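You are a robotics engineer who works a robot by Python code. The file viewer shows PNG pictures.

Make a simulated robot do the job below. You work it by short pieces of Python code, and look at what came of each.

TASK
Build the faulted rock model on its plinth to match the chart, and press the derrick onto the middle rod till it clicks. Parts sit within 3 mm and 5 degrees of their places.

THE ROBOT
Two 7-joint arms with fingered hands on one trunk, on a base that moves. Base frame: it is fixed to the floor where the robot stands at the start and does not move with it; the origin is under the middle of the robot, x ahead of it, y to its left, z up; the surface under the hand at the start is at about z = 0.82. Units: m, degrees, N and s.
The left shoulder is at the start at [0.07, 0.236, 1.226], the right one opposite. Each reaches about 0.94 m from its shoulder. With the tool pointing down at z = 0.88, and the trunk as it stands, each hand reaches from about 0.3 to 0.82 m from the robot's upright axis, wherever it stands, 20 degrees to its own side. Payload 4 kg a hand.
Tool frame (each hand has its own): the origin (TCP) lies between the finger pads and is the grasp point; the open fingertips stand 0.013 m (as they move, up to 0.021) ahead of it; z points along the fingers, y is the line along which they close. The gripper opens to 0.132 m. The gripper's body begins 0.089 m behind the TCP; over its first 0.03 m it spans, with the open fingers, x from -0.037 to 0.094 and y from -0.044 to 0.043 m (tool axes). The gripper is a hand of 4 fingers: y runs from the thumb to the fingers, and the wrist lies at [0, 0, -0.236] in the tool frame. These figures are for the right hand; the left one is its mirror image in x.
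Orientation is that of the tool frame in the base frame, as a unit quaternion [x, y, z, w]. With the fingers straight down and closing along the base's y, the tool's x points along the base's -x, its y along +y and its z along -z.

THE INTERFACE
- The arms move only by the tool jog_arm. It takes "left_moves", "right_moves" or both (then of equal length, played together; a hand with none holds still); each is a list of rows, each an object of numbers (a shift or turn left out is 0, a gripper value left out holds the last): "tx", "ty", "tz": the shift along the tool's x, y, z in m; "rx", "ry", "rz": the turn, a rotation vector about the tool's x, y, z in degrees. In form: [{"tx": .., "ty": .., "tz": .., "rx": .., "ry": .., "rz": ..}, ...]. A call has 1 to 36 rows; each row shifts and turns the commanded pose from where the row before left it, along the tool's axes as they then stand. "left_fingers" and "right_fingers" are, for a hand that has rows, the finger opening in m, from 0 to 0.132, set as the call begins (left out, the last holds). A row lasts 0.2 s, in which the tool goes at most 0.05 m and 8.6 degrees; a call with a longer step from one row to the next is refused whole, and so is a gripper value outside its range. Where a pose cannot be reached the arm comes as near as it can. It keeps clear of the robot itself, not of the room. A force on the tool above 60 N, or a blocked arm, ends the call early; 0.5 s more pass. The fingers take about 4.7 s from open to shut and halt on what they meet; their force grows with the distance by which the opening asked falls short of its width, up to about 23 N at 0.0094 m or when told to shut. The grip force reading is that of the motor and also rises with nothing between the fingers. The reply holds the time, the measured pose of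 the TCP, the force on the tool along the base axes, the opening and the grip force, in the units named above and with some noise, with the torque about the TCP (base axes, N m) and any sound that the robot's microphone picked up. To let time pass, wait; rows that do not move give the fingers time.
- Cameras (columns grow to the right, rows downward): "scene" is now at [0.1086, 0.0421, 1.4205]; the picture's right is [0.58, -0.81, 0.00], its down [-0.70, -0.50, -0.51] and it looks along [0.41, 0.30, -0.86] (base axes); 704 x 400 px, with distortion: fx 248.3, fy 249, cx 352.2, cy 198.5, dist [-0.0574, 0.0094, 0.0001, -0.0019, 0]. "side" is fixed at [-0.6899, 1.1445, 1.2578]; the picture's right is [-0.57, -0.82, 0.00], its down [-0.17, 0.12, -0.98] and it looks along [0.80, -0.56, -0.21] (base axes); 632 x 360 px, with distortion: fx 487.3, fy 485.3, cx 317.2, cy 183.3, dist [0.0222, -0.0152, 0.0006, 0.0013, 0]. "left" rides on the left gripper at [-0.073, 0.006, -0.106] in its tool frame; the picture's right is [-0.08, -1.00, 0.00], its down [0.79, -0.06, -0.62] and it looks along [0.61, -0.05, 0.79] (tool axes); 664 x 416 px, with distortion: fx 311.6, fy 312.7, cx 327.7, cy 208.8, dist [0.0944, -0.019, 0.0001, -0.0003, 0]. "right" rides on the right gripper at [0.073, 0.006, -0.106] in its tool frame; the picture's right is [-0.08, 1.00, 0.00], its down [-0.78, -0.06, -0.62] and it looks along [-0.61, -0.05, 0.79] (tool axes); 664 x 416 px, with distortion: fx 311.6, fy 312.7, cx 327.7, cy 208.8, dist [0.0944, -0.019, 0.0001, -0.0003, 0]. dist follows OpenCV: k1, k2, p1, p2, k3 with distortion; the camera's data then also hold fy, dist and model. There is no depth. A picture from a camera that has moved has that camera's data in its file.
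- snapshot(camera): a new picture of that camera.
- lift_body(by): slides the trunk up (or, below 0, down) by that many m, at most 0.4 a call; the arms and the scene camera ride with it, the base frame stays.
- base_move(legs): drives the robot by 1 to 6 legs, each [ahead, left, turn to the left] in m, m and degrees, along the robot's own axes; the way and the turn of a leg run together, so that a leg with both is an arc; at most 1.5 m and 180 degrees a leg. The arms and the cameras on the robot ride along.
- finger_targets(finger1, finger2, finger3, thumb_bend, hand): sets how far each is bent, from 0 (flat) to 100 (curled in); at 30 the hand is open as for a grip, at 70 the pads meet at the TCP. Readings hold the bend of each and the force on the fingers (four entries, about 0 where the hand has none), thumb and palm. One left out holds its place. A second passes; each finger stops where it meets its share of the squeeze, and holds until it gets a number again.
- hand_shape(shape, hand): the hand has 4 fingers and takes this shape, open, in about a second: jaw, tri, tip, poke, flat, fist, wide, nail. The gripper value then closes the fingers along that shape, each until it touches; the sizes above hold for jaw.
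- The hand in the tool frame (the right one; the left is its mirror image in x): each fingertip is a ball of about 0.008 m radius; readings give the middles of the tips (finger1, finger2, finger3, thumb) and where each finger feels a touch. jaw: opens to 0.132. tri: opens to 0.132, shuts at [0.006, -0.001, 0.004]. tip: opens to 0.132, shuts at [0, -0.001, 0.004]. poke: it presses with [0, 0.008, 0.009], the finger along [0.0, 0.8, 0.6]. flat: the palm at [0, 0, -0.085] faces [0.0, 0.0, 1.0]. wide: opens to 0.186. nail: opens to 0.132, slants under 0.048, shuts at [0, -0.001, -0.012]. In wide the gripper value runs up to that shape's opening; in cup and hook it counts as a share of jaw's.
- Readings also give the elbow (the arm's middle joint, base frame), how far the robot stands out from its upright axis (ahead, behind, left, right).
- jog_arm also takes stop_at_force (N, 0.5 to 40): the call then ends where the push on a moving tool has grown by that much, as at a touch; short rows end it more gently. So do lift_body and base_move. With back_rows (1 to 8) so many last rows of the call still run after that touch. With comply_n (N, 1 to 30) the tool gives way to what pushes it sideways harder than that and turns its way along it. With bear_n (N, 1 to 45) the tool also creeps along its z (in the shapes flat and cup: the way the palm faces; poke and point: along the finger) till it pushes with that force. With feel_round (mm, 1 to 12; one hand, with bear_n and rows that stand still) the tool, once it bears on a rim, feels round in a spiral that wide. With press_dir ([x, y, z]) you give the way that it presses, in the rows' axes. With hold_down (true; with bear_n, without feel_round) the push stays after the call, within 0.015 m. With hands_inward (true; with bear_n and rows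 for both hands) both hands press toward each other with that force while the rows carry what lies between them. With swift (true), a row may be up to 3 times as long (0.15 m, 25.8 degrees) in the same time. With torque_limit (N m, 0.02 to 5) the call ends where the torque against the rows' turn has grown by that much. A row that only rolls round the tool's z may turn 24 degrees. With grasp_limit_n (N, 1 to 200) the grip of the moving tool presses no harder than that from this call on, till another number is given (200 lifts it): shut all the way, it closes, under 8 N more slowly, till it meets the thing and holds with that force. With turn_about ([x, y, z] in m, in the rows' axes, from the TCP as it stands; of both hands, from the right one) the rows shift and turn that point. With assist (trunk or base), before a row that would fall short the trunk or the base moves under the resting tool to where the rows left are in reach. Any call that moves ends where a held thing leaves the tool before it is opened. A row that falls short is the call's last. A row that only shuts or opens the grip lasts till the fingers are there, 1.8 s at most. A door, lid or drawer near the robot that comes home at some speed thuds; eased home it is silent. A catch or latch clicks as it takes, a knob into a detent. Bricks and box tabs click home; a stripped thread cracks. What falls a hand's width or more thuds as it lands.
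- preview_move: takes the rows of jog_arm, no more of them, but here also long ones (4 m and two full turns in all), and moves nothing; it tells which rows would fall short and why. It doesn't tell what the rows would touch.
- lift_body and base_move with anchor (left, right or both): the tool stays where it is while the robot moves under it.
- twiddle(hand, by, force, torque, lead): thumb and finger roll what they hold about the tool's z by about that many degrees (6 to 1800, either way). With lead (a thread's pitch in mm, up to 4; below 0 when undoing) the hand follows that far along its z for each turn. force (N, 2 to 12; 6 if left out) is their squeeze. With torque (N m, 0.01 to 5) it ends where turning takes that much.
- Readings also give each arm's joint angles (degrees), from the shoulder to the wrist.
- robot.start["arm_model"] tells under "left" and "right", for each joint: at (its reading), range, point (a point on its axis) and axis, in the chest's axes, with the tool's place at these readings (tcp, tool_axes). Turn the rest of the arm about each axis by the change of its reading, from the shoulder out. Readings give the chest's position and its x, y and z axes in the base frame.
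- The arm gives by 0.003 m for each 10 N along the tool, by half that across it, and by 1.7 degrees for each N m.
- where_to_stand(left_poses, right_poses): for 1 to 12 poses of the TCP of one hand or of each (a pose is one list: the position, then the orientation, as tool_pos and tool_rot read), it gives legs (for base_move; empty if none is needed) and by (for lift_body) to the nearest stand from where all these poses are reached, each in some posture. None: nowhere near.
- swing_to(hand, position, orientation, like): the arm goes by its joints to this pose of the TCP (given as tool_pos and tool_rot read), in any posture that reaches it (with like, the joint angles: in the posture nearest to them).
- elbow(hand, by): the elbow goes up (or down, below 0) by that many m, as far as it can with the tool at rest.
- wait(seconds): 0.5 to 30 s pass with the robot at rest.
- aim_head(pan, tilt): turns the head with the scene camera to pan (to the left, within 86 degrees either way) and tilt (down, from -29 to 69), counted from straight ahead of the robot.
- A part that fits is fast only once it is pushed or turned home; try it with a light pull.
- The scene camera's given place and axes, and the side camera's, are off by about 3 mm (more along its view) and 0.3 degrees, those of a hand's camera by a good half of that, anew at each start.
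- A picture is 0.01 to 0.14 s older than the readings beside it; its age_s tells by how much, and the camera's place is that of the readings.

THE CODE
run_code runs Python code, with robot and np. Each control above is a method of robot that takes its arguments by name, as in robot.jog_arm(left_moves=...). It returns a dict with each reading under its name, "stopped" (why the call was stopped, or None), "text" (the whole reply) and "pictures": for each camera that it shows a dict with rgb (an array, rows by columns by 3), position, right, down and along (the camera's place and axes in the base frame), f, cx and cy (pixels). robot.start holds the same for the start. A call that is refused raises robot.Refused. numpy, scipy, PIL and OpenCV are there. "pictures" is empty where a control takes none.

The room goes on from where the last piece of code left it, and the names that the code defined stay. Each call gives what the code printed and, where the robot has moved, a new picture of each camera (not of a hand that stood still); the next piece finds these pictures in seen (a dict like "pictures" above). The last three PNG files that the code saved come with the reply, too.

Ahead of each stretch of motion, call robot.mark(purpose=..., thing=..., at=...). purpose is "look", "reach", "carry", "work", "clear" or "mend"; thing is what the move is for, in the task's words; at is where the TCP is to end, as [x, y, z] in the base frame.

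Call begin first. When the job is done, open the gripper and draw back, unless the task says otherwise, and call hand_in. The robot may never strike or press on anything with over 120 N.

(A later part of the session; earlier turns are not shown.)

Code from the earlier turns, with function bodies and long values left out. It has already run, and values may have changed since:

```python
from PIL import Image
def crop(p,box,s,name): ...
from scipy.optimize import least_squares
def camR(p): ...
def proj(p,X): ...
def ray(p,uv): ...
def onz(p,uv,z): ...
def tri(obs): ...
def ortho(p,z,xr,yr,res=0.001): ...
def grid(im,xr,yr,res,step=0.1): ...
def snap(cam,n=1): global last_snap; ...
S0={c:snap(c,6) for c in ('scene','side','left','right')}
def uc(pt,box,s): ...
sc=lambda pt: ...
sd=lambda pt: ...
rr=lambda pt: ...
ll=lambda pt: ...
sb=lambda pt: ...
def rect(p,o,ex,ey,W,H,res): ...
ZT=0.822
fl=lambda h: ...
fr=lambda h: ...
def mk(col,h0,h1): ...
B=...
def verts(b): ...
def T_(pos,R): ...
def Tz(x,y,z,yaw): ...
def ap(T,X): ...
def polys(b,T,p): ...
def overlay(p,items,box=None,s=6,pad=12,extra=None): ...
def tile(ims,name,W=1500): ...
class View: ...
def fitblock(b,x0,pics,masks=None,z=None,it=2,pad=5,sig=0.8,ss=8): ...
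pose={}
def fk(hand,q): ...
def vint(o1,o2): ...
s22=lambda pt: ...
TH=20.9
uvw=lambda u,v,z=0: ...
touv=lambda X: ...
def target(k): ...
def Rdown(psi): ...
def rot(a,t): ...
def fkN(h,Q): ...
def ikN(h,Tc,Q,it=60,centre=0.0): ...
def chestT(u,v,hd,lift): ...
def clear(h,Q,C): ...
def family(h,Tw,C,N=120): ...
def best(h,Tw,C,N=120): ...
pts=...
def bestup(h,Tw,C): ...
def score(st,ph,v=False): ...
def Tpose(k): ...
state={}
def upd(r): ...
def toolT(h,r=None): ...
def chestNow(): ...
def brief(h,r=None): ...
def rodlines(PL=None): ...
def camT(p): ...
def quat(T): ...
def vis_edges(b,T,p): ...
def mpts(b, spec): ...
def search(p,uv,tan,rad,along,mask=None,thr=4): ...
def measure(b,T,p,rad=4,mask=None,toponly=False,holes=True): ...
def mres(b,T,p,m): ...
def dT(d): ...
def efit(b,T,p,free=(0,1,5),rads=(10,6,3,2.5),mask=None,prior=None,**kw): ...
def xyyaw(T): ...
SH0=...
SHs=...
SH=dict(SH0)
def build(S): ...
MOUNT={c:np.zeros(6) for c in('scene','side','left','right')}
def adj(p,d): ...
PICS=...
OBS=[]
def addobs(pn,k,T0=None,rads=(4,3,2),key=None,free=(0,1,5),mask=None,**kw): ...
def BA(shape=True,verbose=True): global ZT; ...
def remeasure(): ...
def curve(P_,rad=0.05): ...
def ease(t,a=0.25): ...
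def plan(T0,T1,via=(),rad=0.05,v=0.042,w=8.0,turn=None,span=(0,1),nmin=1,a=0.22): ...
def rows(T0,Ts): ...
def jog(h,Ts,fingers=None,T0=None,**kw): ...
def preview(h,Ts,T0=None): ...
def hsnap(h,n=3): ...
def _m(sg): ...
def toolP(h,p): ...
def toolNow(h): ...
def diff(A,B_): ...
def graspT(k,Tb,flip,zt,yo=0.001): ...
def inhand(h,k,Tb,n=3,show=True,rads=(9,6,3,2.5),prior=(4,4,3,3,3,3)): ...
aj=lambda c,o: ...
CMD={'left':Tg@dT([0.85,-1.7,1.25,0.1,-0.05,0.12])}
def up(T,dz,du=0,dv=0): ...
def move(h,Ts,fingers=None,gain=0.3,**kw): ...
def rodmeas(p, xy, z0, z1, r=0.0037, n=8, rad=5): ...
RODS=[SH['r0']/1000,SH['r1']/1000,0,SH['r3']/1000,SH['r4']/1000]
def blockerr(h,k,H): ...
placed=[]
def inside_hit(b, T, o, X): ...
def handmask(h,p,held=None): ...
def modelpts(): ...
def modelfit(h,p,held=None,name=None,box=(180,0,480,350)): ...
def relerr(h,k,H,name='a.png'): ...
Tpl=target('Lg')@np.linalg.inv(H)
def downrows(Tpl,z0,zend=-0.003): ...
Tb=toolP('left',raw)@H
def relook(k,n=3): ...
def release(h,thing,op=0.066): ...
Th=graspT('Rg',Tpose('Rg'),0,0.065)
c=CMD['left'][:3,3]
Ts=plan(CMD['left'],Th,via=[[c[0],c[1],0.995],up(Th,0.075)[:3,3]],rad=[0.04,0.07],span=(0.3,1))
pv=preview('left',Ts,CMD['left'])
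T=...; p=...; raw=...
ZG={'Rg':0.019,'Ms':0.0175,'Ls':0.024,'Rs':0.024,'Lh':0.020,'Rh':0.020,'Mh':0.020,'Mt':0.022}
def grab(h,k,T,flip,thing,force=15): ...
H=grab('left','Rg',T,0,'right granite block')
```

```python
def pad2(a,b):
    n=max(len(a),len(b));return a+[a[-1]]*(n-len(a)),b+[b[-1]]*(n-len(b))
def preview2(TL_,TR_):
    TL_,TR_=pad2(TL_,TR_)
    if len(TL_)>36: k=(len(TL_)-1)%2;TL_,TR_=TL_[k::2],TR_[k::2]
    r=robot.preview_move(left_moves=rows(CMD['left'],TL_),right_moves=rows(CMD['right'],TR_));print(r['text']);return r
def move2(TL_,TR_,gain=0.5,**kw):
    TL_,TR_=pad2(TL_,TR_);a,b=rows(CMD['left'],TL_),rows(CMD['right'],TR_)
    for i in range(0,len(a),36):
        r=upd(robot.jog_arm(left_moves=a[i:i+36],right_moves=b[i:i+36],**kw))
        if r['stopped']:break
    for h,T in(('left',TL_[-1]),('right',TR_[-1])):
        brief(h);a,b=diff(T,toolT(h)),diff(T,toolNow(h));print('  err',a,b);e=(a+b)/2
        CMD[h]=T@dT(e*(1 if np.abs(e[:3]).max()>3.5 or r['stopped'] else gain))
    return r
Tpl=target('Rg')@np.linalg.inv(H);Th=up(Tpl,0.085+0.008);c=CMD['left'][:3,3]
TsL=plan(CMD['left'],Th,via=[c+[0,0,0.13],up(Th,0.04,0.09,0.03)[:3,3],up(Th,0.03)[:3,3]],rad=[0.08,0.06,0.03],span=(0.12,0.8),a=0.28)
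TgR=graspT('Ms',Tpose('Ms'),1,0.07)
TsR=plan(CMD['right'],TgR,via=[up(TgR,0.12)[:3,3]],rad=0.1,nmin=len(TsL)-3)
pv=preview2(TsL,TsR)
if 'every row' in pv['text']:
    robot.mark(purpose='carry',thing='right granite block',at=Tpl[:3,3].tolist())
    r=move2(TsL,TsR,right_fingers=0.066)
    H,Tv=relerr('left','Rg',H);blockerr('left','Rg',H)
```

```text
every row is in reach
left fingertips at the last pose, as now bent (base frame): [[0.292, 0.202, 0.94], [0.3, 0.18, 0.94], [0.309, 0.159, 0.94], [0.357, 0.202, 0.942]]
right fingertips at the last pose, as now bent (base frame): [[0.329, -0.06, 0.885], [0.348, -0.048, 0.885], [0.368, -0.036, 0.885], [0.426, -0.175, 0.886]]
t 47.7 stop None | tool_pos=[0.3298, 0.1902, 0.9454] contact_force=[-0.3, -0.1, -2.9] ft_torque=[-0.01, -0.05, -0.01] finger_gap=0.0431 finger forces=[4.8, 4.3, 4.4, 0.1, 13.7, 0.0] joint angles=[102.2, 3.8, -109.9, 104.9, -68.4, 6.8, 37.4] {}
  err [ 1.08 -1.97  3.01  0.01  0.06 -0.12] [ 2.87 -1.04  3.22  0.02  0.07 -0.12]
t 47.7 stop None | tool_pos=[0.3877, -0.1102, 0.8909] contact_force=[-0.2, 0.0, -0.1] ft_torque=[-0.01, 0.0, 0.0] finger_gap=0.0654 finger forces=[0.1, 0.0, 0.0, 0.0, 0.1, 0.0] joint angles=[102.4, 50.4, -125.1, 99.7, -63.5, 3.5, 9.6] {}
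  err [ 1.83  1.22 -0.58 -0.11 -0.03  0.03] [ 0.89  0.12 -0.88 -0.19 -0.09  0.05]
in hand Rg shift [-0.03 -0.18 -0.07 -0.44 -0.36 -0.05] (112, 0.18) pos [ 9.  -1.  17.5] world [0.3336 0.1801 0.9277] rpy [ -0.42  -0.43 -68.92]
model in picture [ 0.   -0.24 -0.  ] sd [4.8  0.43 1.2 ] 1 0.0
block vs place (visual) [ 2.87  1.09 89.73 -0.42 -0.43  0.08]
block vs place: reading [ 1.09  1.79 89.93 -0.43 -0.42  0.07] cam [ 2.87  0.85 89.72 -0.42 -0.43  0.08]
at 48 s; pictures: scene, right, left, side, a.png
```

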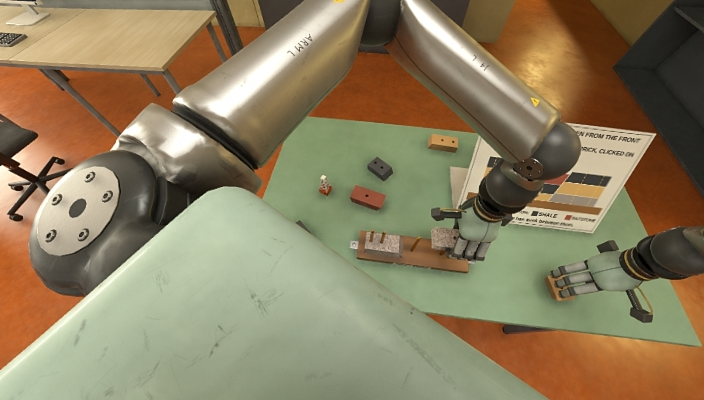

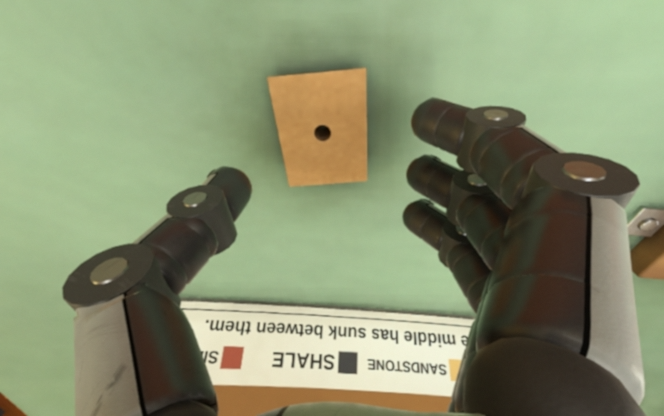

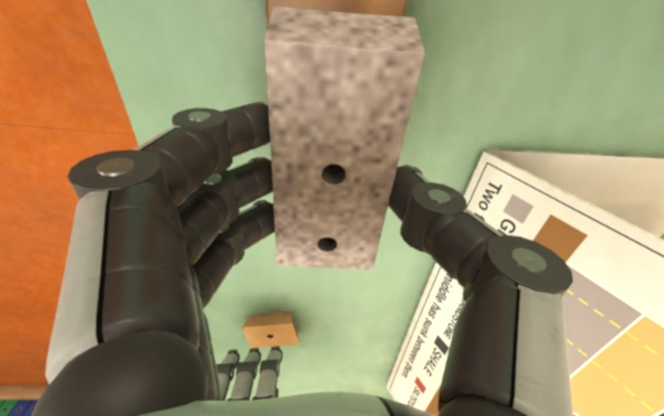

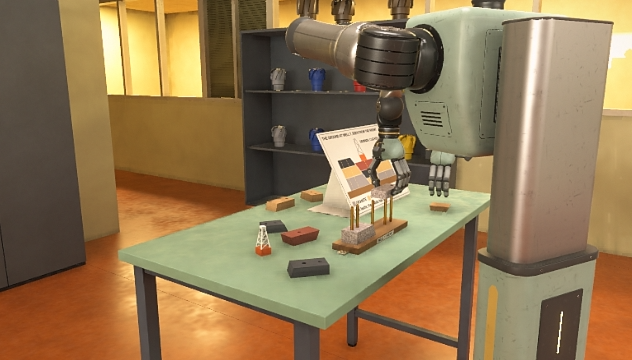

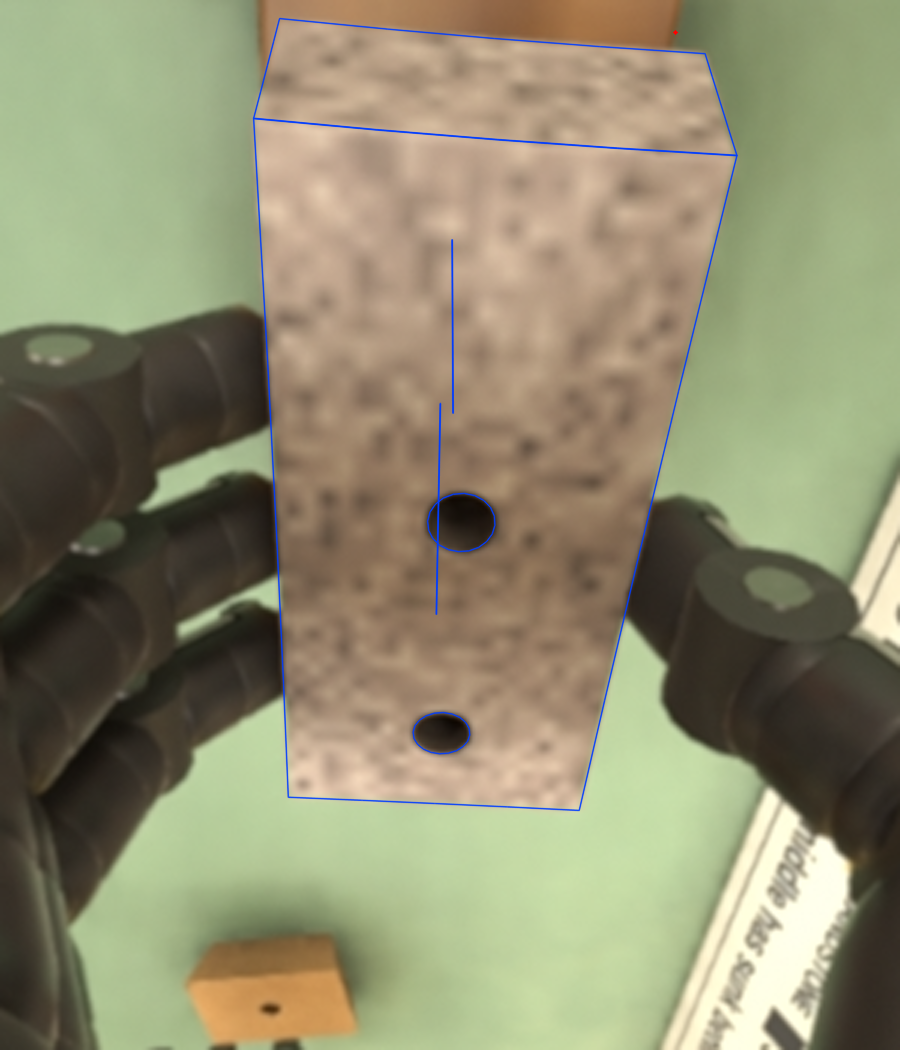

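```python
def farcheck(k,Tb,name='b.png',boxes={'scene':(345,205,485,285),'side':(320,165,420,265)}):
    ims=[]
    for c in boxes:
        p=adj(snap(c,5),MOUNT[c])
        ims.append(overlay(p,[(B[k],Tb)]+[(B[j],target(j)) for j in placed],boxes[c],8,extra=rodlines()[:5]))
    for i,im in enumerate(ims):Image.fromarray(im).save('bc'[i]+'.png')
farcheck('Rg',toolNow('left')@dT(diff(toolNow('left'),toolT('left'))/2)@H)
```

```text
at 48 s; pictures: b.png, c.png
```

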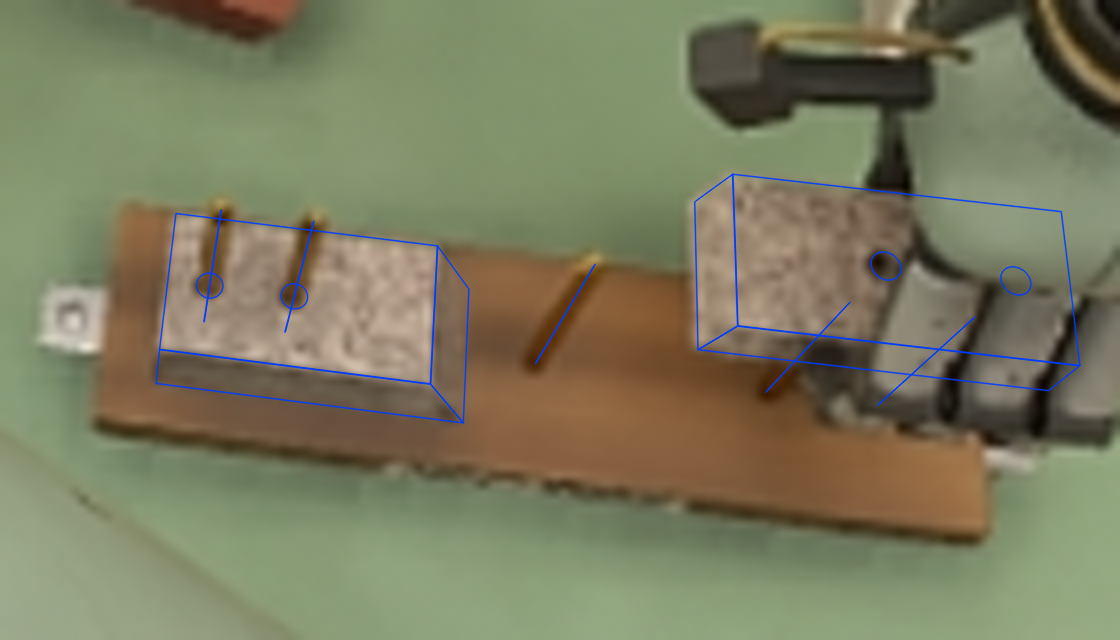

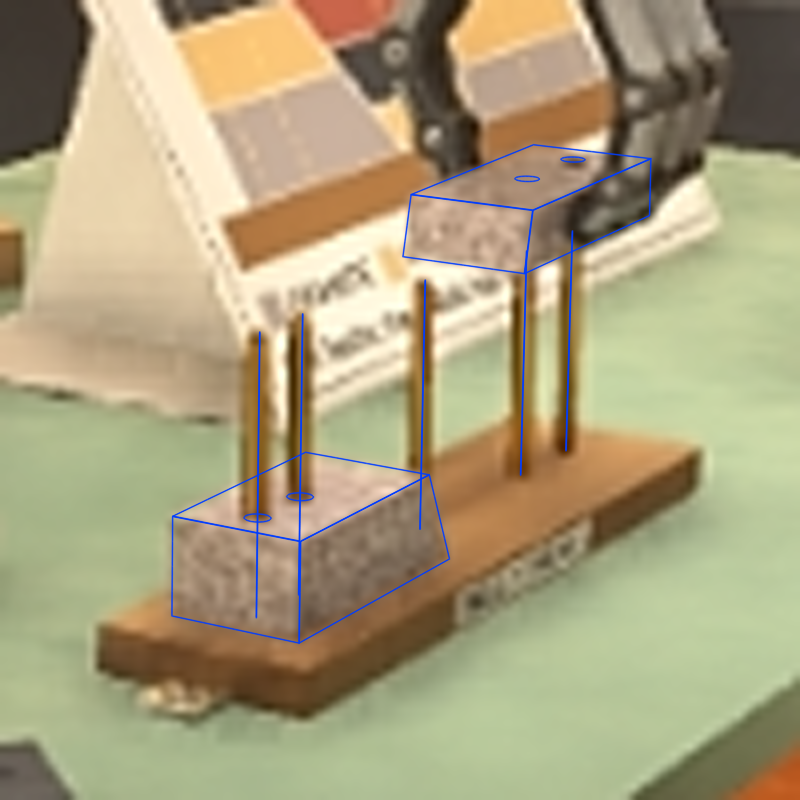

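```python
def insert(h,k,H,Tnow,force=6,zend=-0.003):
    CMD[h]=Tnow;Tpl=target(k)@np.linalg.inv(H);z=Tnow[2,3]-Tpl[2,3]
    zs=z-np.array([0.0005,0.0015,0.003,0.005,0.0075,0.0105,0.014,0.018])
    Ts=[up(Tpl,x) for x in zs if x>0.006];Ts+=downrows(Tpl,Ts[-1][2,3]-Tpl[2,3],zend)
    r=move(h,Ts,gain=0,stop_at_force=force)
    e=blockerr(h,k,H)
    if r['stopped']:CMD[h]=up(Tpl,e[2]/1000)
    return e
def avgT(h,w=0.5): 
    a=toolNow(h);return a@dT(diff(a,toolT(h))*w)
e=insert('left','Rg',H,avgT('left',0.65))
H,Tv=relerr('left','Rg',H)
```

```text
t 50.1 stop stopped in row 10 (left hand): the force on the tool changed by as much as was asked; the commanded pose now lies on the row's line, as far along as the tool got | tool_pos=[0.3272, 0.1899, 0.9284] contact_force=[2.5, -3.4, -4.0] ft_torque=[-0.05, -0.04, -0.03] finger_gap=0.0428 finger forces=[4.5, 4.1, 4.3, 0.0, 14.8, 0.1] joint angles=[100.5, 3.0, -111.2, 104.4, -67.9, 4.7, 37.6] {}
  err mm [ -0.2   0.2 -75.9] deg [ 0.2   0.12 -0.07] rows 26
block vs place: reading [ 0.35 -0.55 72.89  0.2  -0.12  0.07] cam [-0.14 -0.61 72.99  0.14 -0.22  0.14]
in hand Rg shift [ 0.33  0.37 -0.01 -0.07 -0.36 -0.09] (115, 0.17) pos [ 9.3 -1.4 17.5] world [0.3316 0.1823 0.911 ] rpy [  0.06  -0.58 -68.95]
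model in picture [-0.01 -0.88 -1.87] sd [4.8  0.22 1.15] 3 0.13
block vs place (visual) [ 0.2   0.64 74.85  0.06 -0.58  0.05]
at 50 s; pictures: scene, left, side, a.png
```

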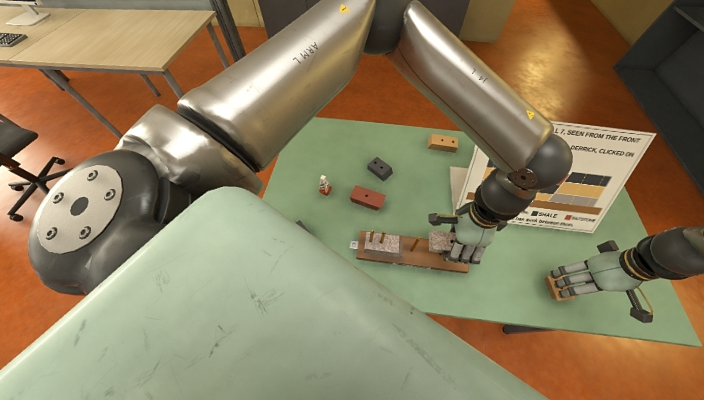

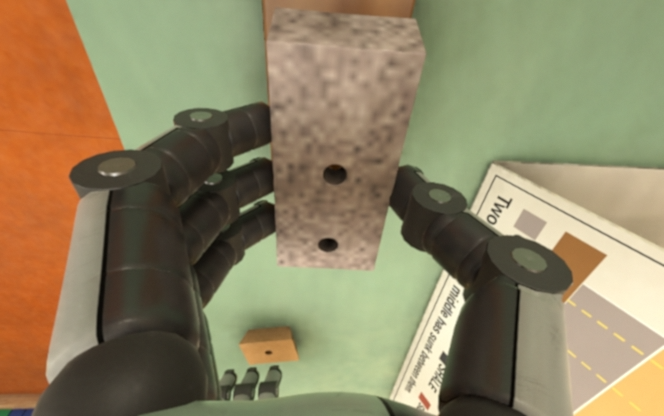

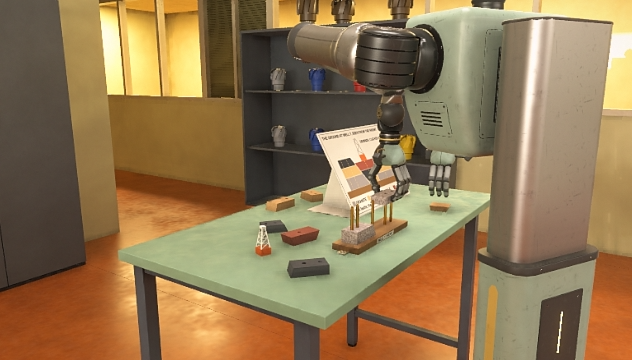

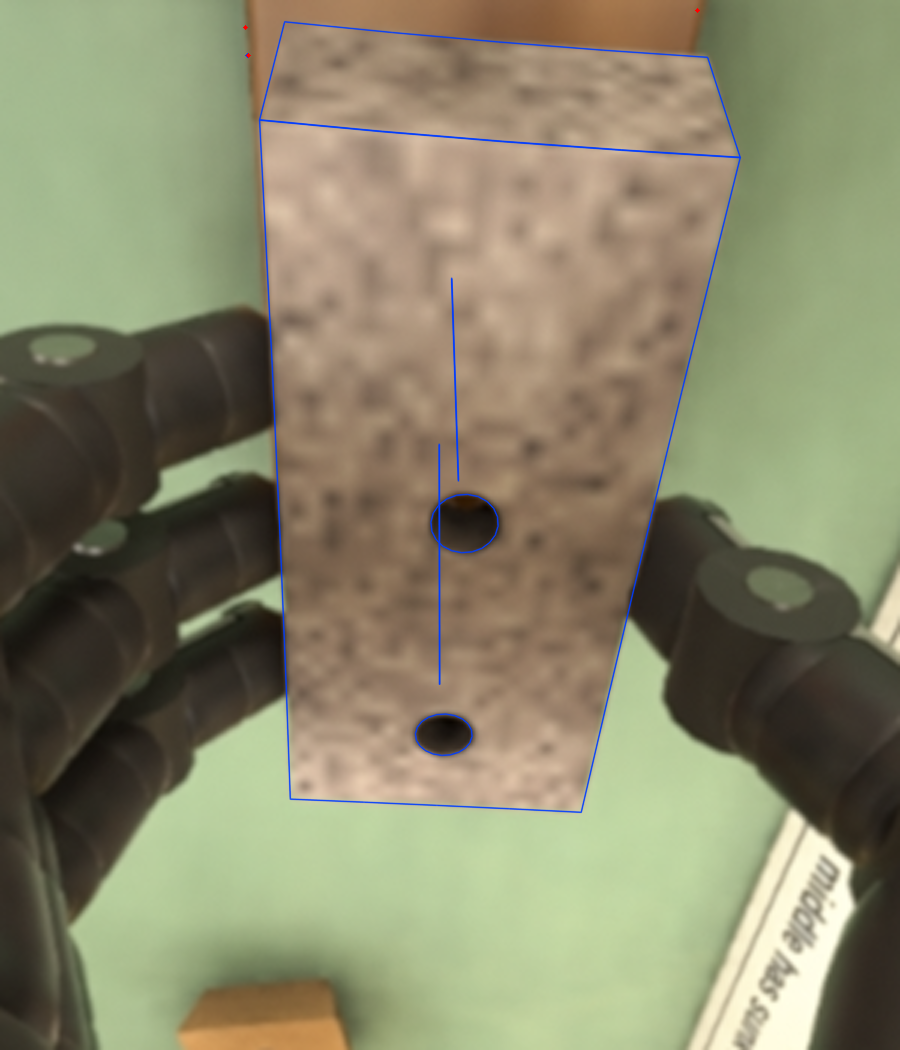

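```python
def goon(h,k,H,ds=0,dd=0,force=9,zend=-0.003,**kw):
    z=CMD[h][2,3]-(target(k)@np.linalg.inv(H))[2,3]
    Tpl=T_(target('P')[:3,:3]@[ds/1000,dd/1000,-z],np.eye(3))@CMD[h]
    r=move(h,[up(Tpl,z-0.002)]+downrows(Tpl,z-0.002,zend),gain=0,stop_at_force=force,**kw)
    e=blockerr(h,k,H)
    if r['stopped'] and not kw:CMD[h]=up(Tpl,e[2]/1000)
    return e
e=goon('left','Rg',H,0.8,0.4)
H,Tv=relerr('left','Rg',H)
```

```text
t 54.2 stop None | tool_pos=[0.3278, 0.1907, 0.8561] contact_force=[1.2, -2.0, 3.9] ft_torque=[-0.01, 0.05, -0.01] finger_gap=0.0428 finger forces=[4.8, 4.6, 4.4, 0.0, 14.9, 0.0] joint angles=[92.7, 0.9, -116.7, 98.4, -63.6, -1.6, 33.7] {}
  err mm [-1.   0.2 -3.5] deg [ 0.11  0.19 -0.07] rows 19
  cam err [-1.43  0.56 -2.65  0.08  0.35 -0.01]
block vs place: reading [ 0.16  0.65  0.6   0.03 -0.55 -0.03] cam [-0.18  0.24 -0.24  0.01 -0.71 -0.09]
in hand Rg shift [ 0.02 -0.05  0.24  0.02  0.21 -0.09] (101, 0.23) pos [ 9.3 -1.3 17.2] world [0.3319 0.1827 0.838 ] rpy [  0.03  -0.5  -69.18]
model in picture [ 1.02  0.41 -0.87] sd [0.56 0.06 0.19] 26 0.14
block vs place (visual) [-1.19 -0.22  0.88  0.03 -0.5  -0.18]
at 54 s; pictures: scene, left, side, a.png
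```

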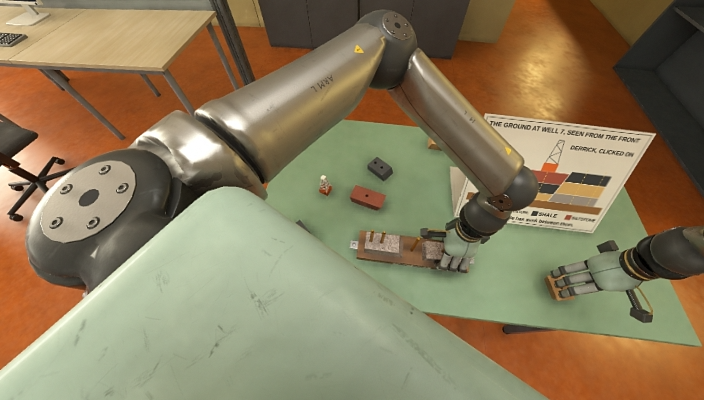

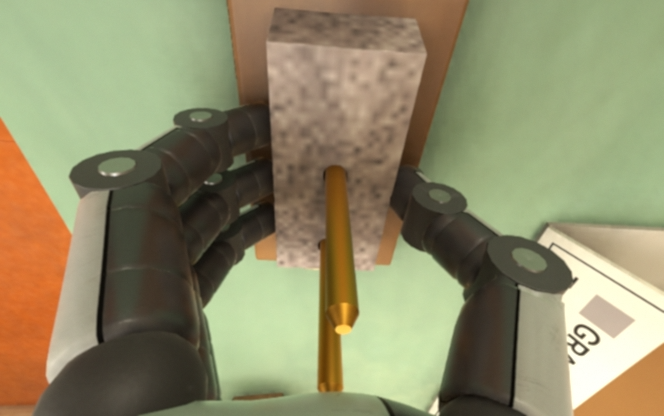

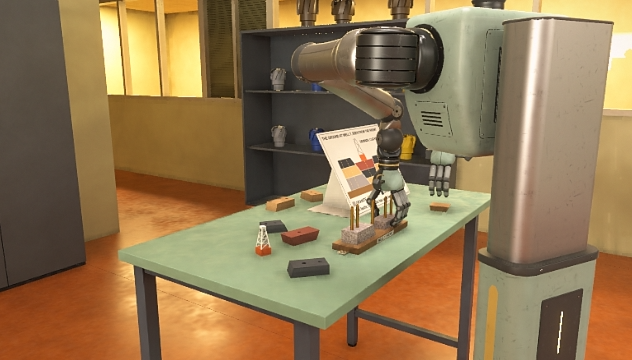

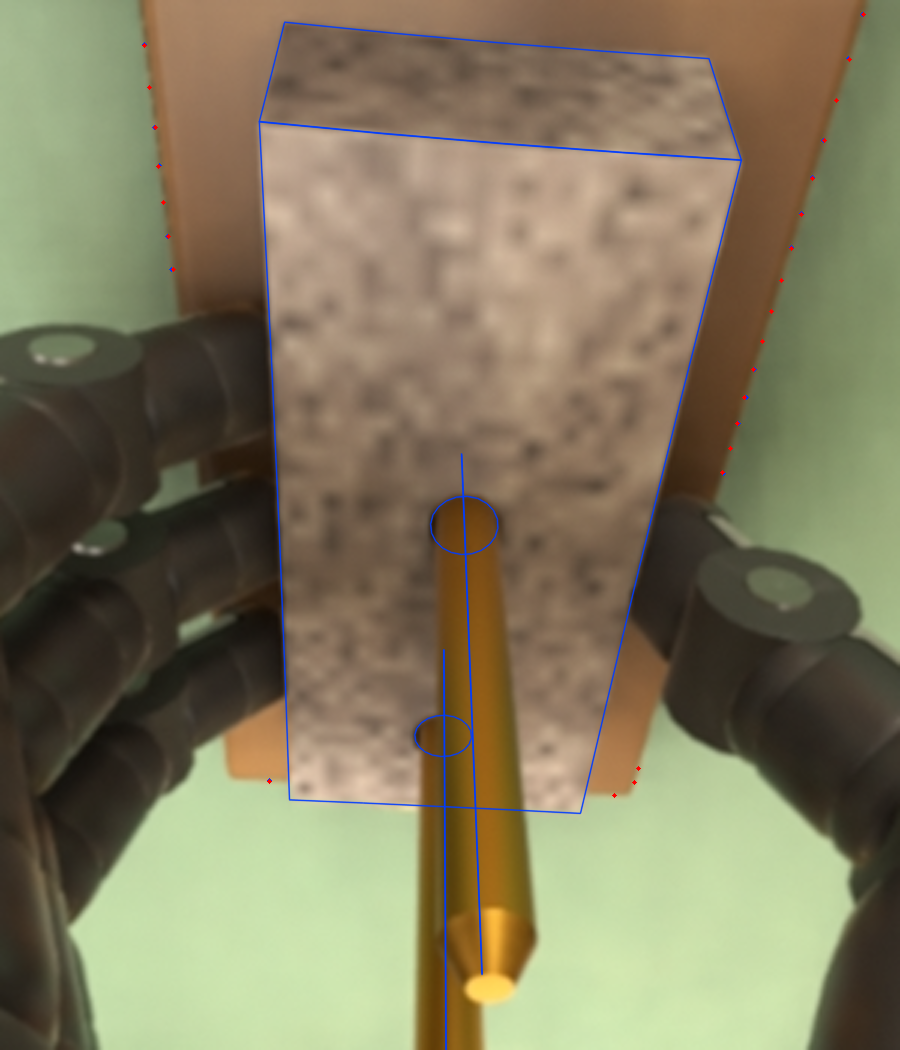

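```python
placed.append('Rg')
R2,p=hsnap('right',5);ims=[]
for dy in(0,180):
    T,d,q=efit(B['Ms'],Tpose('Ms')@Tz(0,0,0,dy),p,prior=(8,8,8));T2,d2,q2=efit(B['Ms'],T,p,free=(0,1,2,5),rads=(4,3),prior=(3,3,2,3));print(dy,d,q,d2,q2);ims.append(overlay(p,[(B['Ms'],T2)],s=5))
tile(ims,'a.png')
pts.update({'Rs':(0.785,0.044,0.845),'Ls':(0.772,-0.12,0.845),'Mh?':(0.77,-0.345,0.845)})
ph2=[('left',k) for k in('Lh','Rh','Rh+','Mt','D','L1','R1','M1')]+[('right',k) for k in('Ls','Rs','Mh?','L0','L1','R0','R1','M0','M1')]
for st in[(0.07,-0.05,26,0.07),(0.07,-0.02,20,0.07),(0.07,0.0,20,0.07),(0.08,0.02,15,0.07),(0.06,-0.02,24,0.07)]:print(st,score(st,ph2))
score((0.07,-0.01,21,0.07),ph2,True)
print('fin',touv(onz(S0['side'],uc((468,470),(230,110),5),ZT+0.003)[0]))
```

```text
0 [1.8966 0.3291 0.     0.     0.     0.5009] (73, 0.41) [ 0.683  -0.1575 -2.5633  0.      0.     -0.0245] (74, 0.27)
180 [-3.3404 -0.3495  0.      0.      0.      0.4945] (64, 0.36) [-0.6401  0.1407 -2.5144  0.      0.     -0.0084] (70, 0.25)
(0.07, -0.05, 26, 0.07) 13.466470588235293
(0.07, -0.02, 20, 0.07) 11.148823529411764
(0.07, 0.0, 20, 0.07) 10.602352941176472
(0.08, 0.02, 15, 0.07) 7.744705882352941
(0.06, -0.02, 24, 0.07) 11.868235294117648
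   ('left', 'Lh') (19.9, array([  89.,   -3., -127.,   48.,  -60.,   23.,  -53.]), 0.174, 0.199, 1.27)
   ('left', 'Rh') (22.4, array([  95.,   56., -123.,  110.,  -62.,   -6.,  -60.]), 0.408, 0.271, 1.3)
   ('left', 'Rh+') (16.9, array([ 110.,   57., -127.,  116.,  -67.,    1.,  -55.]), 0.424, 0.262, 1.35)
   ('left', 'Mt') (23.6, array([  95.,   19., -123.,   89.,  -58.,    5.,  -40.]), 0.217, 0.238, 1.31)
   ('left', 'D') (21.2, array([  91.,   29., -119.,   74.,  -63.,    8.,  -63.]), 0.348, 0.258, 1.29)
   ('left', 'L1') (12.8, array([ 109.,   31., -113.,  131.,  -69.,    4.,  -13.]), 0.268, 0.153, 1.39)
   ('left', 'R1') (20.9, array([ 112.,   -1., -109.,  123.,  -62.,    9.,   11.]), 0.189, 0.087, 1.42)
   ('left', 'M1') (14.4, array([ 114.,   13., -115.,  130.,  -60.,    7.,    2.]), 0.217, 0.119, 1.43)
   ('right', 'Ls') (21.4, array([  90.,   35., -121.,   64.,  -61.,   13.,  -37.]), 0.061, 0.277, 1.28)
   ('right', 'Rs') (16.4, array([  86.,    6., -129.,   35.,  -61.,   29.,  -31.]), 0.047, 0.214, 1.25)
   ('right', 'Mh?') (20.1, array([  88.,   57., -119.,   61.,  -63.,   13.,  -62.]), 0.057, 0.323, 1.27)
   ('right', 'L0') (12.0, array([  89.,  -11., -111.,   91.,  -69.,   -1.,   33.]), 0.197, 0.16, 1.28)
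   ('right', 'L1') (13.7, array([ 106.,   -9., -105.,  100.,  -70.,   13.,   40.]), 0.268, 0.143, 1.38)
   ('right', 'R0') (18.6, array([  95.,   10., -120.,  125.,  -63.,  -12.,   42.]), 0.134, 0.097, 1.31)
   ('right', 'R1') (9.7, array([ 104.,   15., -104.,  134.,  -73.,    3.,   49.]), 0.189, 0.093, 1.37)
   ('right', 'M0') (21.6, array([  95.,   -1., -118.,  111.,  -62.,   -5.,   41.]), 0.168, 0.128, 1.31)
   ('right', 'M1') (23.4, array([ 114.,    0., -112.,  120.,  -59.,   11.,   48.]), 0.217, 0.114, 1.43)
fin [ 0.6994 -0.0899]
at 54 s; pictures: a.png
```

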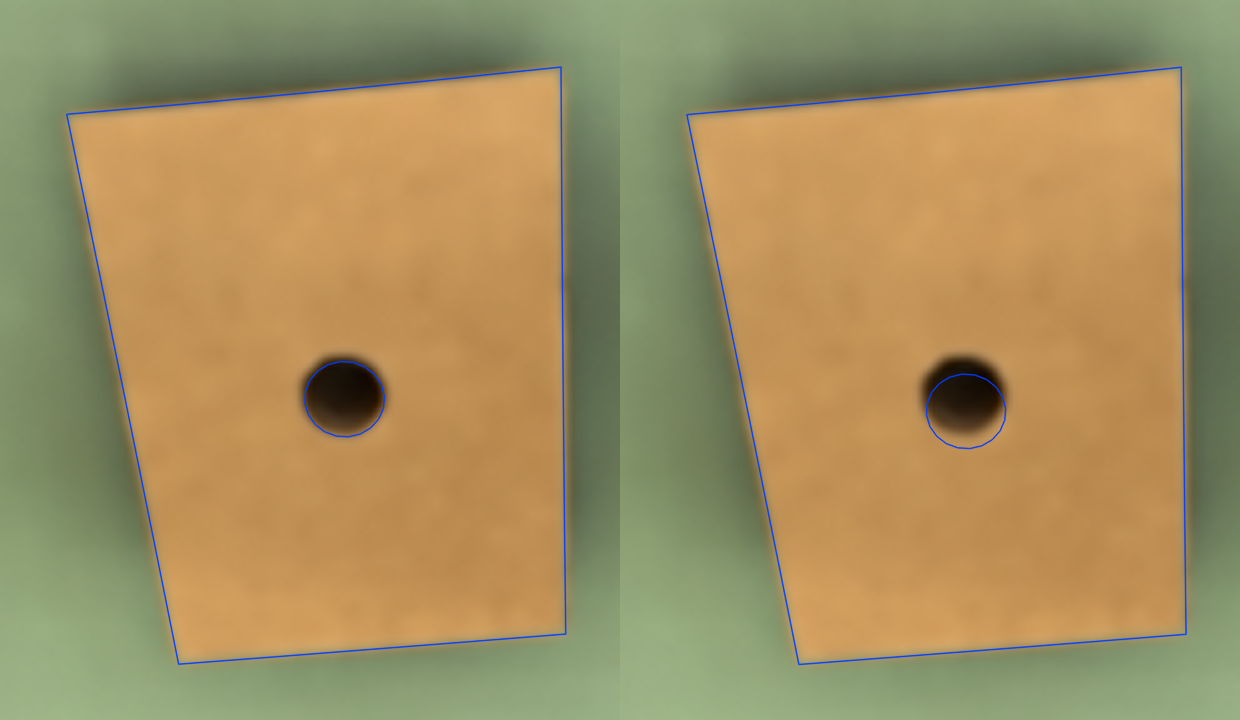

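```python
import inspect
def BA(verbose=True):
    global ZT
    keys=sorted({o[2] for o in OBS});pns=sorted({o[0] for o in OBS});cams=list(MOUNT);sk=list(SH0)
    x0=np.r_[[SH[k] for k in sk],np.concatenate([MOUNT[c] for c in cams]),np.concatenate([pose[k]*[1000,1000,1] for k in keys]),np.zeros(6*len(pns))]
    a=len(sk);b_=a+24;c_=b_+3*len(keys)
    ms=np.concatenate([np.array([3,3,4,.3,.3,.3])*(1 if c[0]=='s' else (0.6 if c=='right' else 0.01)) for c in cams])
    m0=np.concatenate([MOUNT[c]*(c=='left') for c in cams])
    def f(x):
        S=dict(zip(sk,x[:a]));BB=build(S);M=x[a:b_].reshape(-1,6);Pq=x[b_:c_].reshape(-1,3);N=x[c_:].reshape(-1,6)
        pp={pn:adj(PICS[pn][1],M[cams.index(PICS[pn][0])]+N[i]) for i,pn in enumerate(pns)};r=[]
        for pn,k,key,m in OBS:
            q=Pq[keys.index(key)];z=S['ZT']/1000
            e=mres(BB[k],Tz(q[0]/1000,q[1]/1000,z,q[2]),pp[pn],m)/0.6
            r.append(np.sign(e)*np.sqrt(np.log1p(e*e)))
        r+=[(x[:a]-[SH0[k] for k in sk])/[SHs[k] for k in sk],(x[a:b_]-m0)/ms,(N/[.7,.7,.7,.07,.07,.07]).ravel()]
        return np.concatenate(r)
    r=least_squares(f,x0,max_nfev=20,x_scale='jac');x=r.x;sd_=np.sqrt(np.diag(np.linalg.inv(r.jac.T@r.jac)))
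    SH.update(zip(sk,x[:a]));B.update(build(SH));ZT=SH['ZT']/1000
    for i,c in enumerate(cams):MOUNT[c]=x[a+6*i:a+6*i+6]
    for i,k in enumerate(keys):pose[k]=x[b_+3*i:b_+3*i+3]/[1000,1000,1]
    RODS[:]=[SH['r0']/1000,SH['r1']/1000,0,SH['r3']/1000,SH['r4']/1000]
    if verbose:
        print({k:round(float(v),2) for k,v in SH.items()},'rms',np.sqrt(np.mean(r.fun**2)))
        for i,c in enumerate(cams):print(c,MOUNT[c].round(2),sd_[a+6*i:a+6*i+6].round(2))
        print({k:pose[k].round(4).tolist() for k in keys})
# rod places are now known from the two seatings
SH0.update(r0=-113.6,r1=-85.7,r3=78.8,r4=116.5,ZT=820.2);SHs.update(r0=.1,r1=.1,r3=.1,r4=.1,ZT=0.5)
PICS['r2']=('right',R2);addobs('r2','Ms',rads=(8,4,3));BA()
ims=[]
for pn in('l5','sd','sc0'):
    c,raw=PICS[pn];p=adj(raw,MOUNT[c])
    for dy in(0,180):
        T0=Tpose('Ms')@Tz(0.0025*(dy>0),0,0,dy)
        x,f=fitblock(B['Ms'],xyyaw(T0),[p],it=1);print(pn,dy,x,f);ims.append(overlay(p,[(B['Ms'],Tz(x[0],x[1],ZT,x[2]))],s=9,pad=8))
tile(ims,'a.png')
```

```text
r2 Ms [1.9 0.3 0.5] (74, 0.27)
{'dep': 47.77, 'hr': 4.38, 'eL': -127.41, 'eR': 132.35, 'fL': -22.86, 'sL': 47.79, 'fR': 28.59, 'sR': 26.52, 'g': 0.65, 'r0': -113.58, 'r1': -85.68, 'r3': 78.81, 'r4': 116.51, 'hLg': 34.05, 'hRg': 21.65, 'hs': 27.72, 'hh': 23.31, 'hMs': 17.88, 'hMt': 25.59, 'ZT': 820.2} rms 0.41337753293410034
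scene [-0.3   0.25  3.27 -0.09 -0.28  0.13] [1.67 1.6  1.28 0.12 0.12 0.08]
side [-0.35  0.04 -1.14 -0.16  0.05  0.15] [2.65 2.32 3.05 0.12 0.14 0.14]
left [-0.13  0.49 -1.97 -0.07 -0.12 -0.14] [0.03 0.03 0.04 0.   0.   0.  ]
right [ 1.53 -0.06  0.11 -0.09  0.01  0.14] [1.17 0.99 0.89 0.12 0.12 0.11]
{'Lg': [0.4844, 0.7029, -33.0716], 'Lg0': [0.4083, 0.7179, -71.8631], 'Lh': [0.5119, 0.4791, -105.791], 'Ms': [0.3889, -0.112, 32.1425], 'Mt': [0.3881, 0.4589, -263.7697], 'Rg': [0.5686, 0.7612, -21.2594], 'Rh': [0.1853, 0.5518, -110.6853], 'Rs': [0.7218, 0.3115, -72.5435]}
l5 0 [ 0.3887 -0.1093 30.7031] 55.59110973623283
l5 180 [   0.3912   -0.108  -148.6049] 77.87366484555095
sd 0 [ 0.3879 -0.1091 32.3991] 32.41971825309104
sd 180 [   0.3901   -0.1072 -147.1561] 33.103190038808066
sc0 0 [ 0.3891 -0.1119 32.3658] 36.8450346364854
sc0 180 [   0.3901   -0.1114 -148.222 ] 53.159094346627896
at 54 s; pictures: a.png
```

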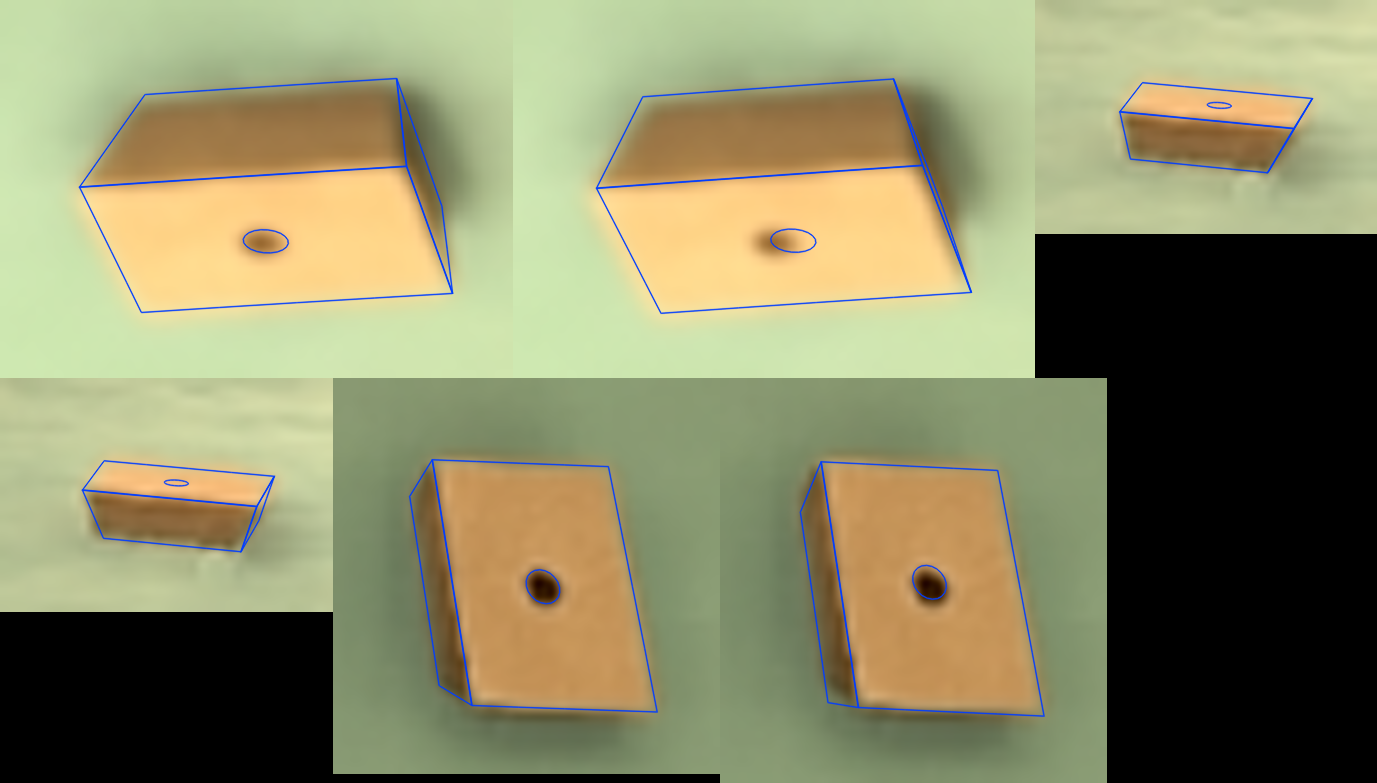

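```python
def baseT(): 
    x,y,hd=state['robot x, y, heading'];return Tz(x,y,0,hd)
B2=Tz(*uvw(0.065,-0.04)[:2],0,TH+25);Dm=B2@np.linalg.inv(baseT());Di=np.linalg.inv(Dm)
TparkL=Di@T_(uvw(0.45,0.47,1.0),Rdown(TH+170));print(touv(TparkL[:3,3]))
robot.mark(purpose='clear',thing='right granite block',at=TparkL[:3,3].tolist())
T1=up(CMD['left'],0.002);c=T1[:3,3]
Ts=plan(T1,TparkL,via=[[c[0],c[1],1.0]],rad=0.045,span=(0.3,1))
pv=preview('left',Ts,T1)
if 'every row' in pv['text']:
    r=upd(robot.jog_arm(left_moves=rows(CMD['left'],[T1])+[{}],left_fingers=0.066));CMD['left']=T1;brief('left')
    if r['left_finger_gap']<0.058: r=upd(robot.jog_arm(left_moves=[{}],left_fingers=0.066));brief('left')
    r=move('left',Ts,gain=0.5)
    raw,p=hsnap('right');T,d,q=efit(B['Ms'],Tpose('Ms'),p,prior=(8,8,8));print(d,q)
    ZG['Ms']=0.017
    if np.abs(d).max()<4: H=grab('right','Ms',T,1,'middle sandstone block',force=12)
```

```text
[0.6559 0.2975]
every row is in reach
left fingertips at the last pose, as now bent (base frame): [[0.5, 0.548, 0.993], [0.485, 0.531, 0.993], [0.47, 0.514, 0.993], [0.53, 0.491, 0.993]]
t 55.1 stop None | tool_pos=[0.3263, 0.1925, 0.8544] contact_force=[0.2, -0.7, -0.2] ft_torque=[-0.02, 0.02, -0.01] finger_gap=0.0466 finger forces=[0.1, 0.1, 0.1, 0.0, 0.4, 0.0] joint angles=[92.6, 0.9, -116.7, 98.5, -63.7, -1.6, 33.8] {}
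t 55.6 stop None | tool_pos=[0.3266, 0.1925, 0.8545] contact_force=[0.0, -0.8, 0.7] ft_torque=[0.01, 0.01, -0.01] finger_gap=0.0653 finger forces=[0.0, 0.1, 0.1, 0.0, 0.0, 0.1] joint angles=[92.6, 0.9, -116.7, 98.4, -63.7, -1.5, 33.8] {}
t 60.0 stop None | tool_pos=[0.5053, 0.512, 1.0009] contact_force=[-0.2, 0.6, -0.4] ft_torque=[0.03, 0.0, 0.0] finger_gap=0.0654 finger forces=[0.1, 0.1, 0.0, 0.0, 0.1, 0.0] joint angles=[117.1, 40.9, -129.2, 95.4, -67.7, 17.7, -74.2] {}
  err mm [ 0.8  1.1 -0.9] deg [-0.17 -0.45 -0.01] rows 16
  cam err [ 0.69 -0.35 -1.97 -0.21 -0.41  0.05]
[-1.5951  1.3692  0.      0.      0.      0.0887] (73, 0.18)
t 63.5 stop None | tool_pos=[0.3871, -0.1113, 0.8386] contact_force=[-0.6, -0.5, 0.1] ft_torque=[0.04, 0.03, 0.04] finger_gap=0.0654 finger forces=[0.1, 0.0, 0.1, 0.0, 0.0, 0.0] joint angles=[95.4, 48.3, -125.7, 95.1, -58.1, 1.0, 7.2] {}
  err mm [ 1.6 -0.8 -1.4] deg [-0.17  0.19  0.07] rows 9
  cam err [ 1.37  0.75 -2.61 -0.32 -0.11  0.  ]
t 65.5 stop None | tool_pos=[0.3872, -0.1114, 0.8383] contact_force=[-0.2, 0.3, 0.5] ft_torque=[0.0, 0.0, -0.03] finger_gap=0.0436 finger forces=[3.9, 3.9, 3.7, 0.1, 11.5, 0.0] joint angles=[95.4, 48.3, -125.7, 95.1, -58.1, 1.0, 7.2] {}
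[[0.0224, 0.0204, 0.0049], [-0.0005, 0.0199, 0.0037], [-0.0225, 0.019, 0.0051], [0.0001, -0.0275, 0.0033]]
in hand Ms shift [ 2.18 -0.77 -1.   -0.27 -0.11 -0.05] (74, 0.1) pos [-0.2 -1.8 18. ] world [ 0.3875 -0.1113  0.8215] rpy [ 0.06 -0.22 32.16]
at 66 s; pictures: scene, right, left, side, a.png
```

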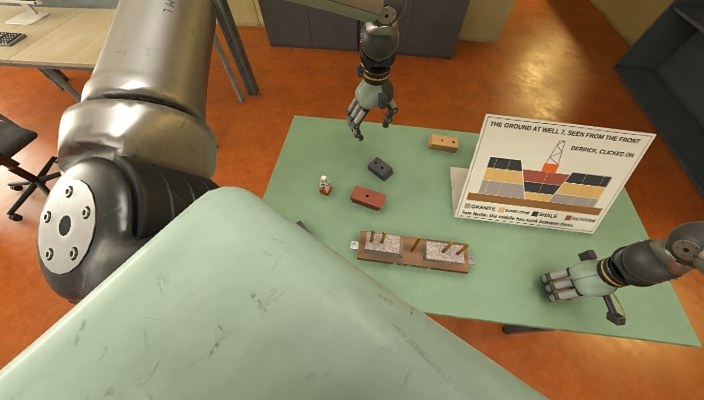

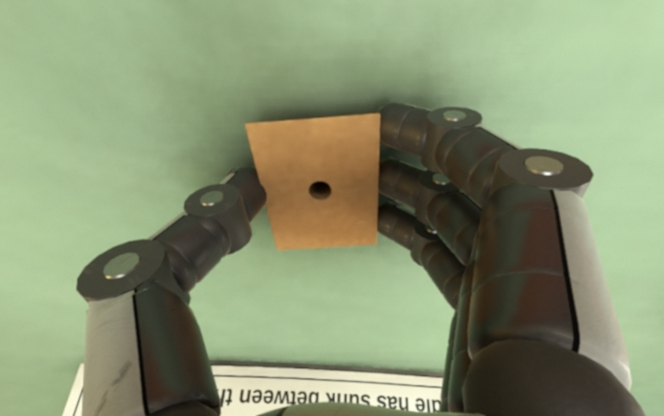

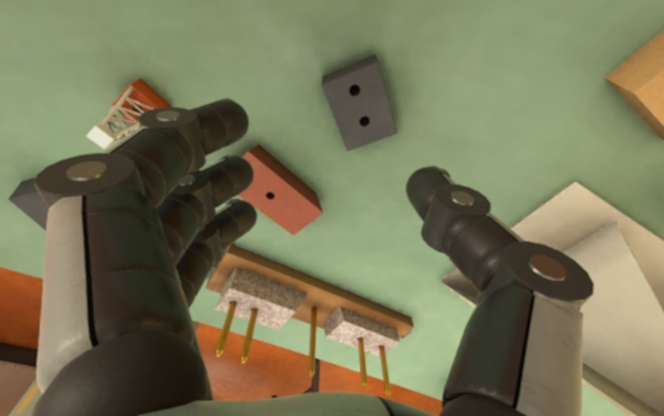

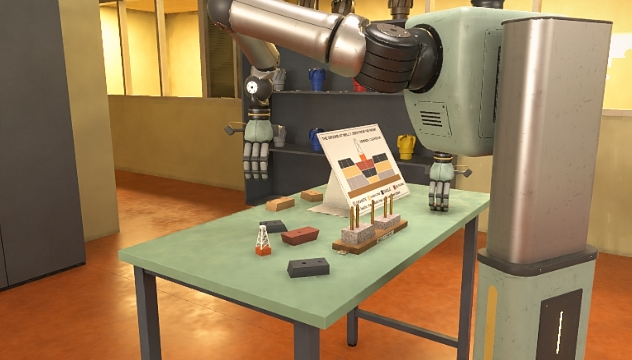

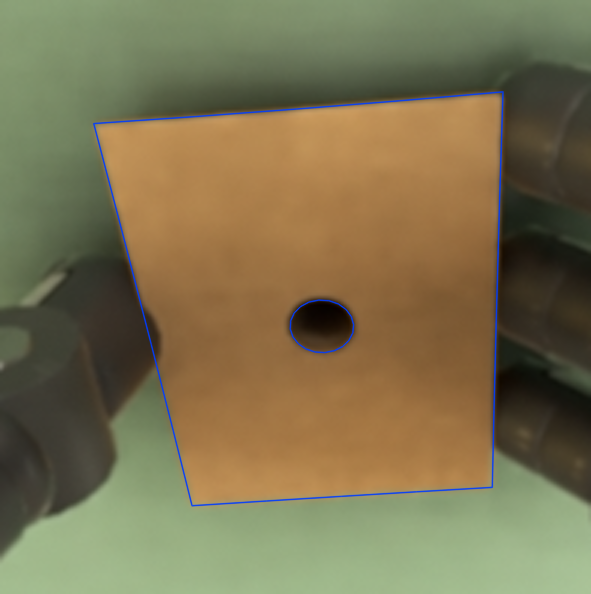

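```python
Tpl=target('Ms')@np.linalg.inv(H)
Tw=Di@up(Tpl,0.135);c=CMD['right'][:3,3]
Ts=plan(CMD['right'],Tw,via=[[c[0],c[1],Tw[2,3]]],rad=0.1,turn=207,span=(0.08,1),w=8.5)
print(touv(Tw[:3,3]),len(Ts))
E=np.linalg.inv(baseT())@B2;th=np.arctan2(E[1,0],E[0,0]);Vm=np.array([[np.sin(th),-(1-np.cos(th))],[1-np.cos(th),np.sin(th)]])/th
leg=[*np.linalg.solve(Vm,E[:2,3]).tolist(),float(np.degrees(th))];print(leg,E[:2,3])
pv=preview('right',Ts,CMD['right'])
if 'every row' in pv['text']:
    robot.mark(purpose='carry',thing='middle sandstone block',at=Tpl[:3,3].tolist())
    r=move('right',Ts,gain=0.5)
    if not r['stopped'] and r['right_finger_gap']>0.04:
        b0=baseT();r=upd(robot.base_move(legs=[leg]));print(r['stopped'],r['robot x, y, heading'],xyyaw(B2))
        for h in CMD: CMD[h]=avgT(h);brief(h)
        H,Tv=relerr('right','Ms',H);blockerr('right','Ms',H)
```

```text
[0.3567 0.1611] 30
[0.057614628803485224, -0.34436148945522355, 52.6] [ 0.1971 -0.2733]
every row is in reach
right fingertips at the last pose, as now bent (base frame): [[0.309, 0.283, 0.985], [0.296, 0.264, 0.985], [0.284, 0.244, 0.985], [0.245, 0.296, 0.987]]
t 72.0 stop None | tool_pos=[0.2746, 0.2784, 0.9884] contact_force=[-0.2, -0.5, -1.3] ft_torque=[-0.04, 0.0, 0.01] finger_gap=0.0435 finger forces=[3.8, 3.9, 3.7, 0.0, 11.6, 0.1] joint angles=[114.7, 1.1, -111.2, 118.2, -60.5, 12.2, -129.1] {}
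  err mm [-0.1 -1.3  2.6] deg [0.31 0.04 0.05] rows 30
  cam err [ 1.27 -0.97  1.49  0.35 -0.04  0.11]
None [0.0739, -0.0175, 46.0] [ 0.075  -0.0142 45.9   ]
t 74.9 stop None | tool_pos=[0.2497, 0.5967, 1.0003] contact_force=[0.4, -0.5, 0.9] ft_torque=[0.0, 0.02, -0.01] finger_gap=0.0654 finger forces=[0.0, 0.0, 0.0, 0.0, 0.0, 0.1] joint angles=[117.1, 40.8, -129.2, 95.3, -67.7, 17.7, -74.1] {}
t 74.9 stop None | tool_pos=[0.2948, 0.2707, 0.989] contact_force=[0.1, 0.3, -0.8] ft_torque=[0.01, -0.01, 0.0] finger_gap=0.0435 finger forces=[3.9, 3.9, 3.7, 0.0, 11.6, 0.0] joint angles=[114.9, 0.6, -111.2, 118.0, -60.8, 12.3, -128.9] {}
in hand Ms shift [ 0.27 -0.15 -0.35 -0.17 -0.21 -0.02] (74, 0.09) pos [-0.5 -1.9 18.3] world [0.2942 0.2683 0.9735] rpy [ -0.02  -0.65 -69.19]
model in picture [ 2.16  2.06 -0.41] sd [0.18 0.09 0.56] 60 0.16
block vs place (visual) [  1.4   -6.45 135.93  -0.03  -0.65  -0.19]
block vs place: reading [  2.06  -4.72 132.64  -0.05  -0.48  -0.21] cam [  3.56  -4.39 135.52  -0.03  -0.65  -0.19]
at 75 s; pictures: scene, right, left, side, a.png
```

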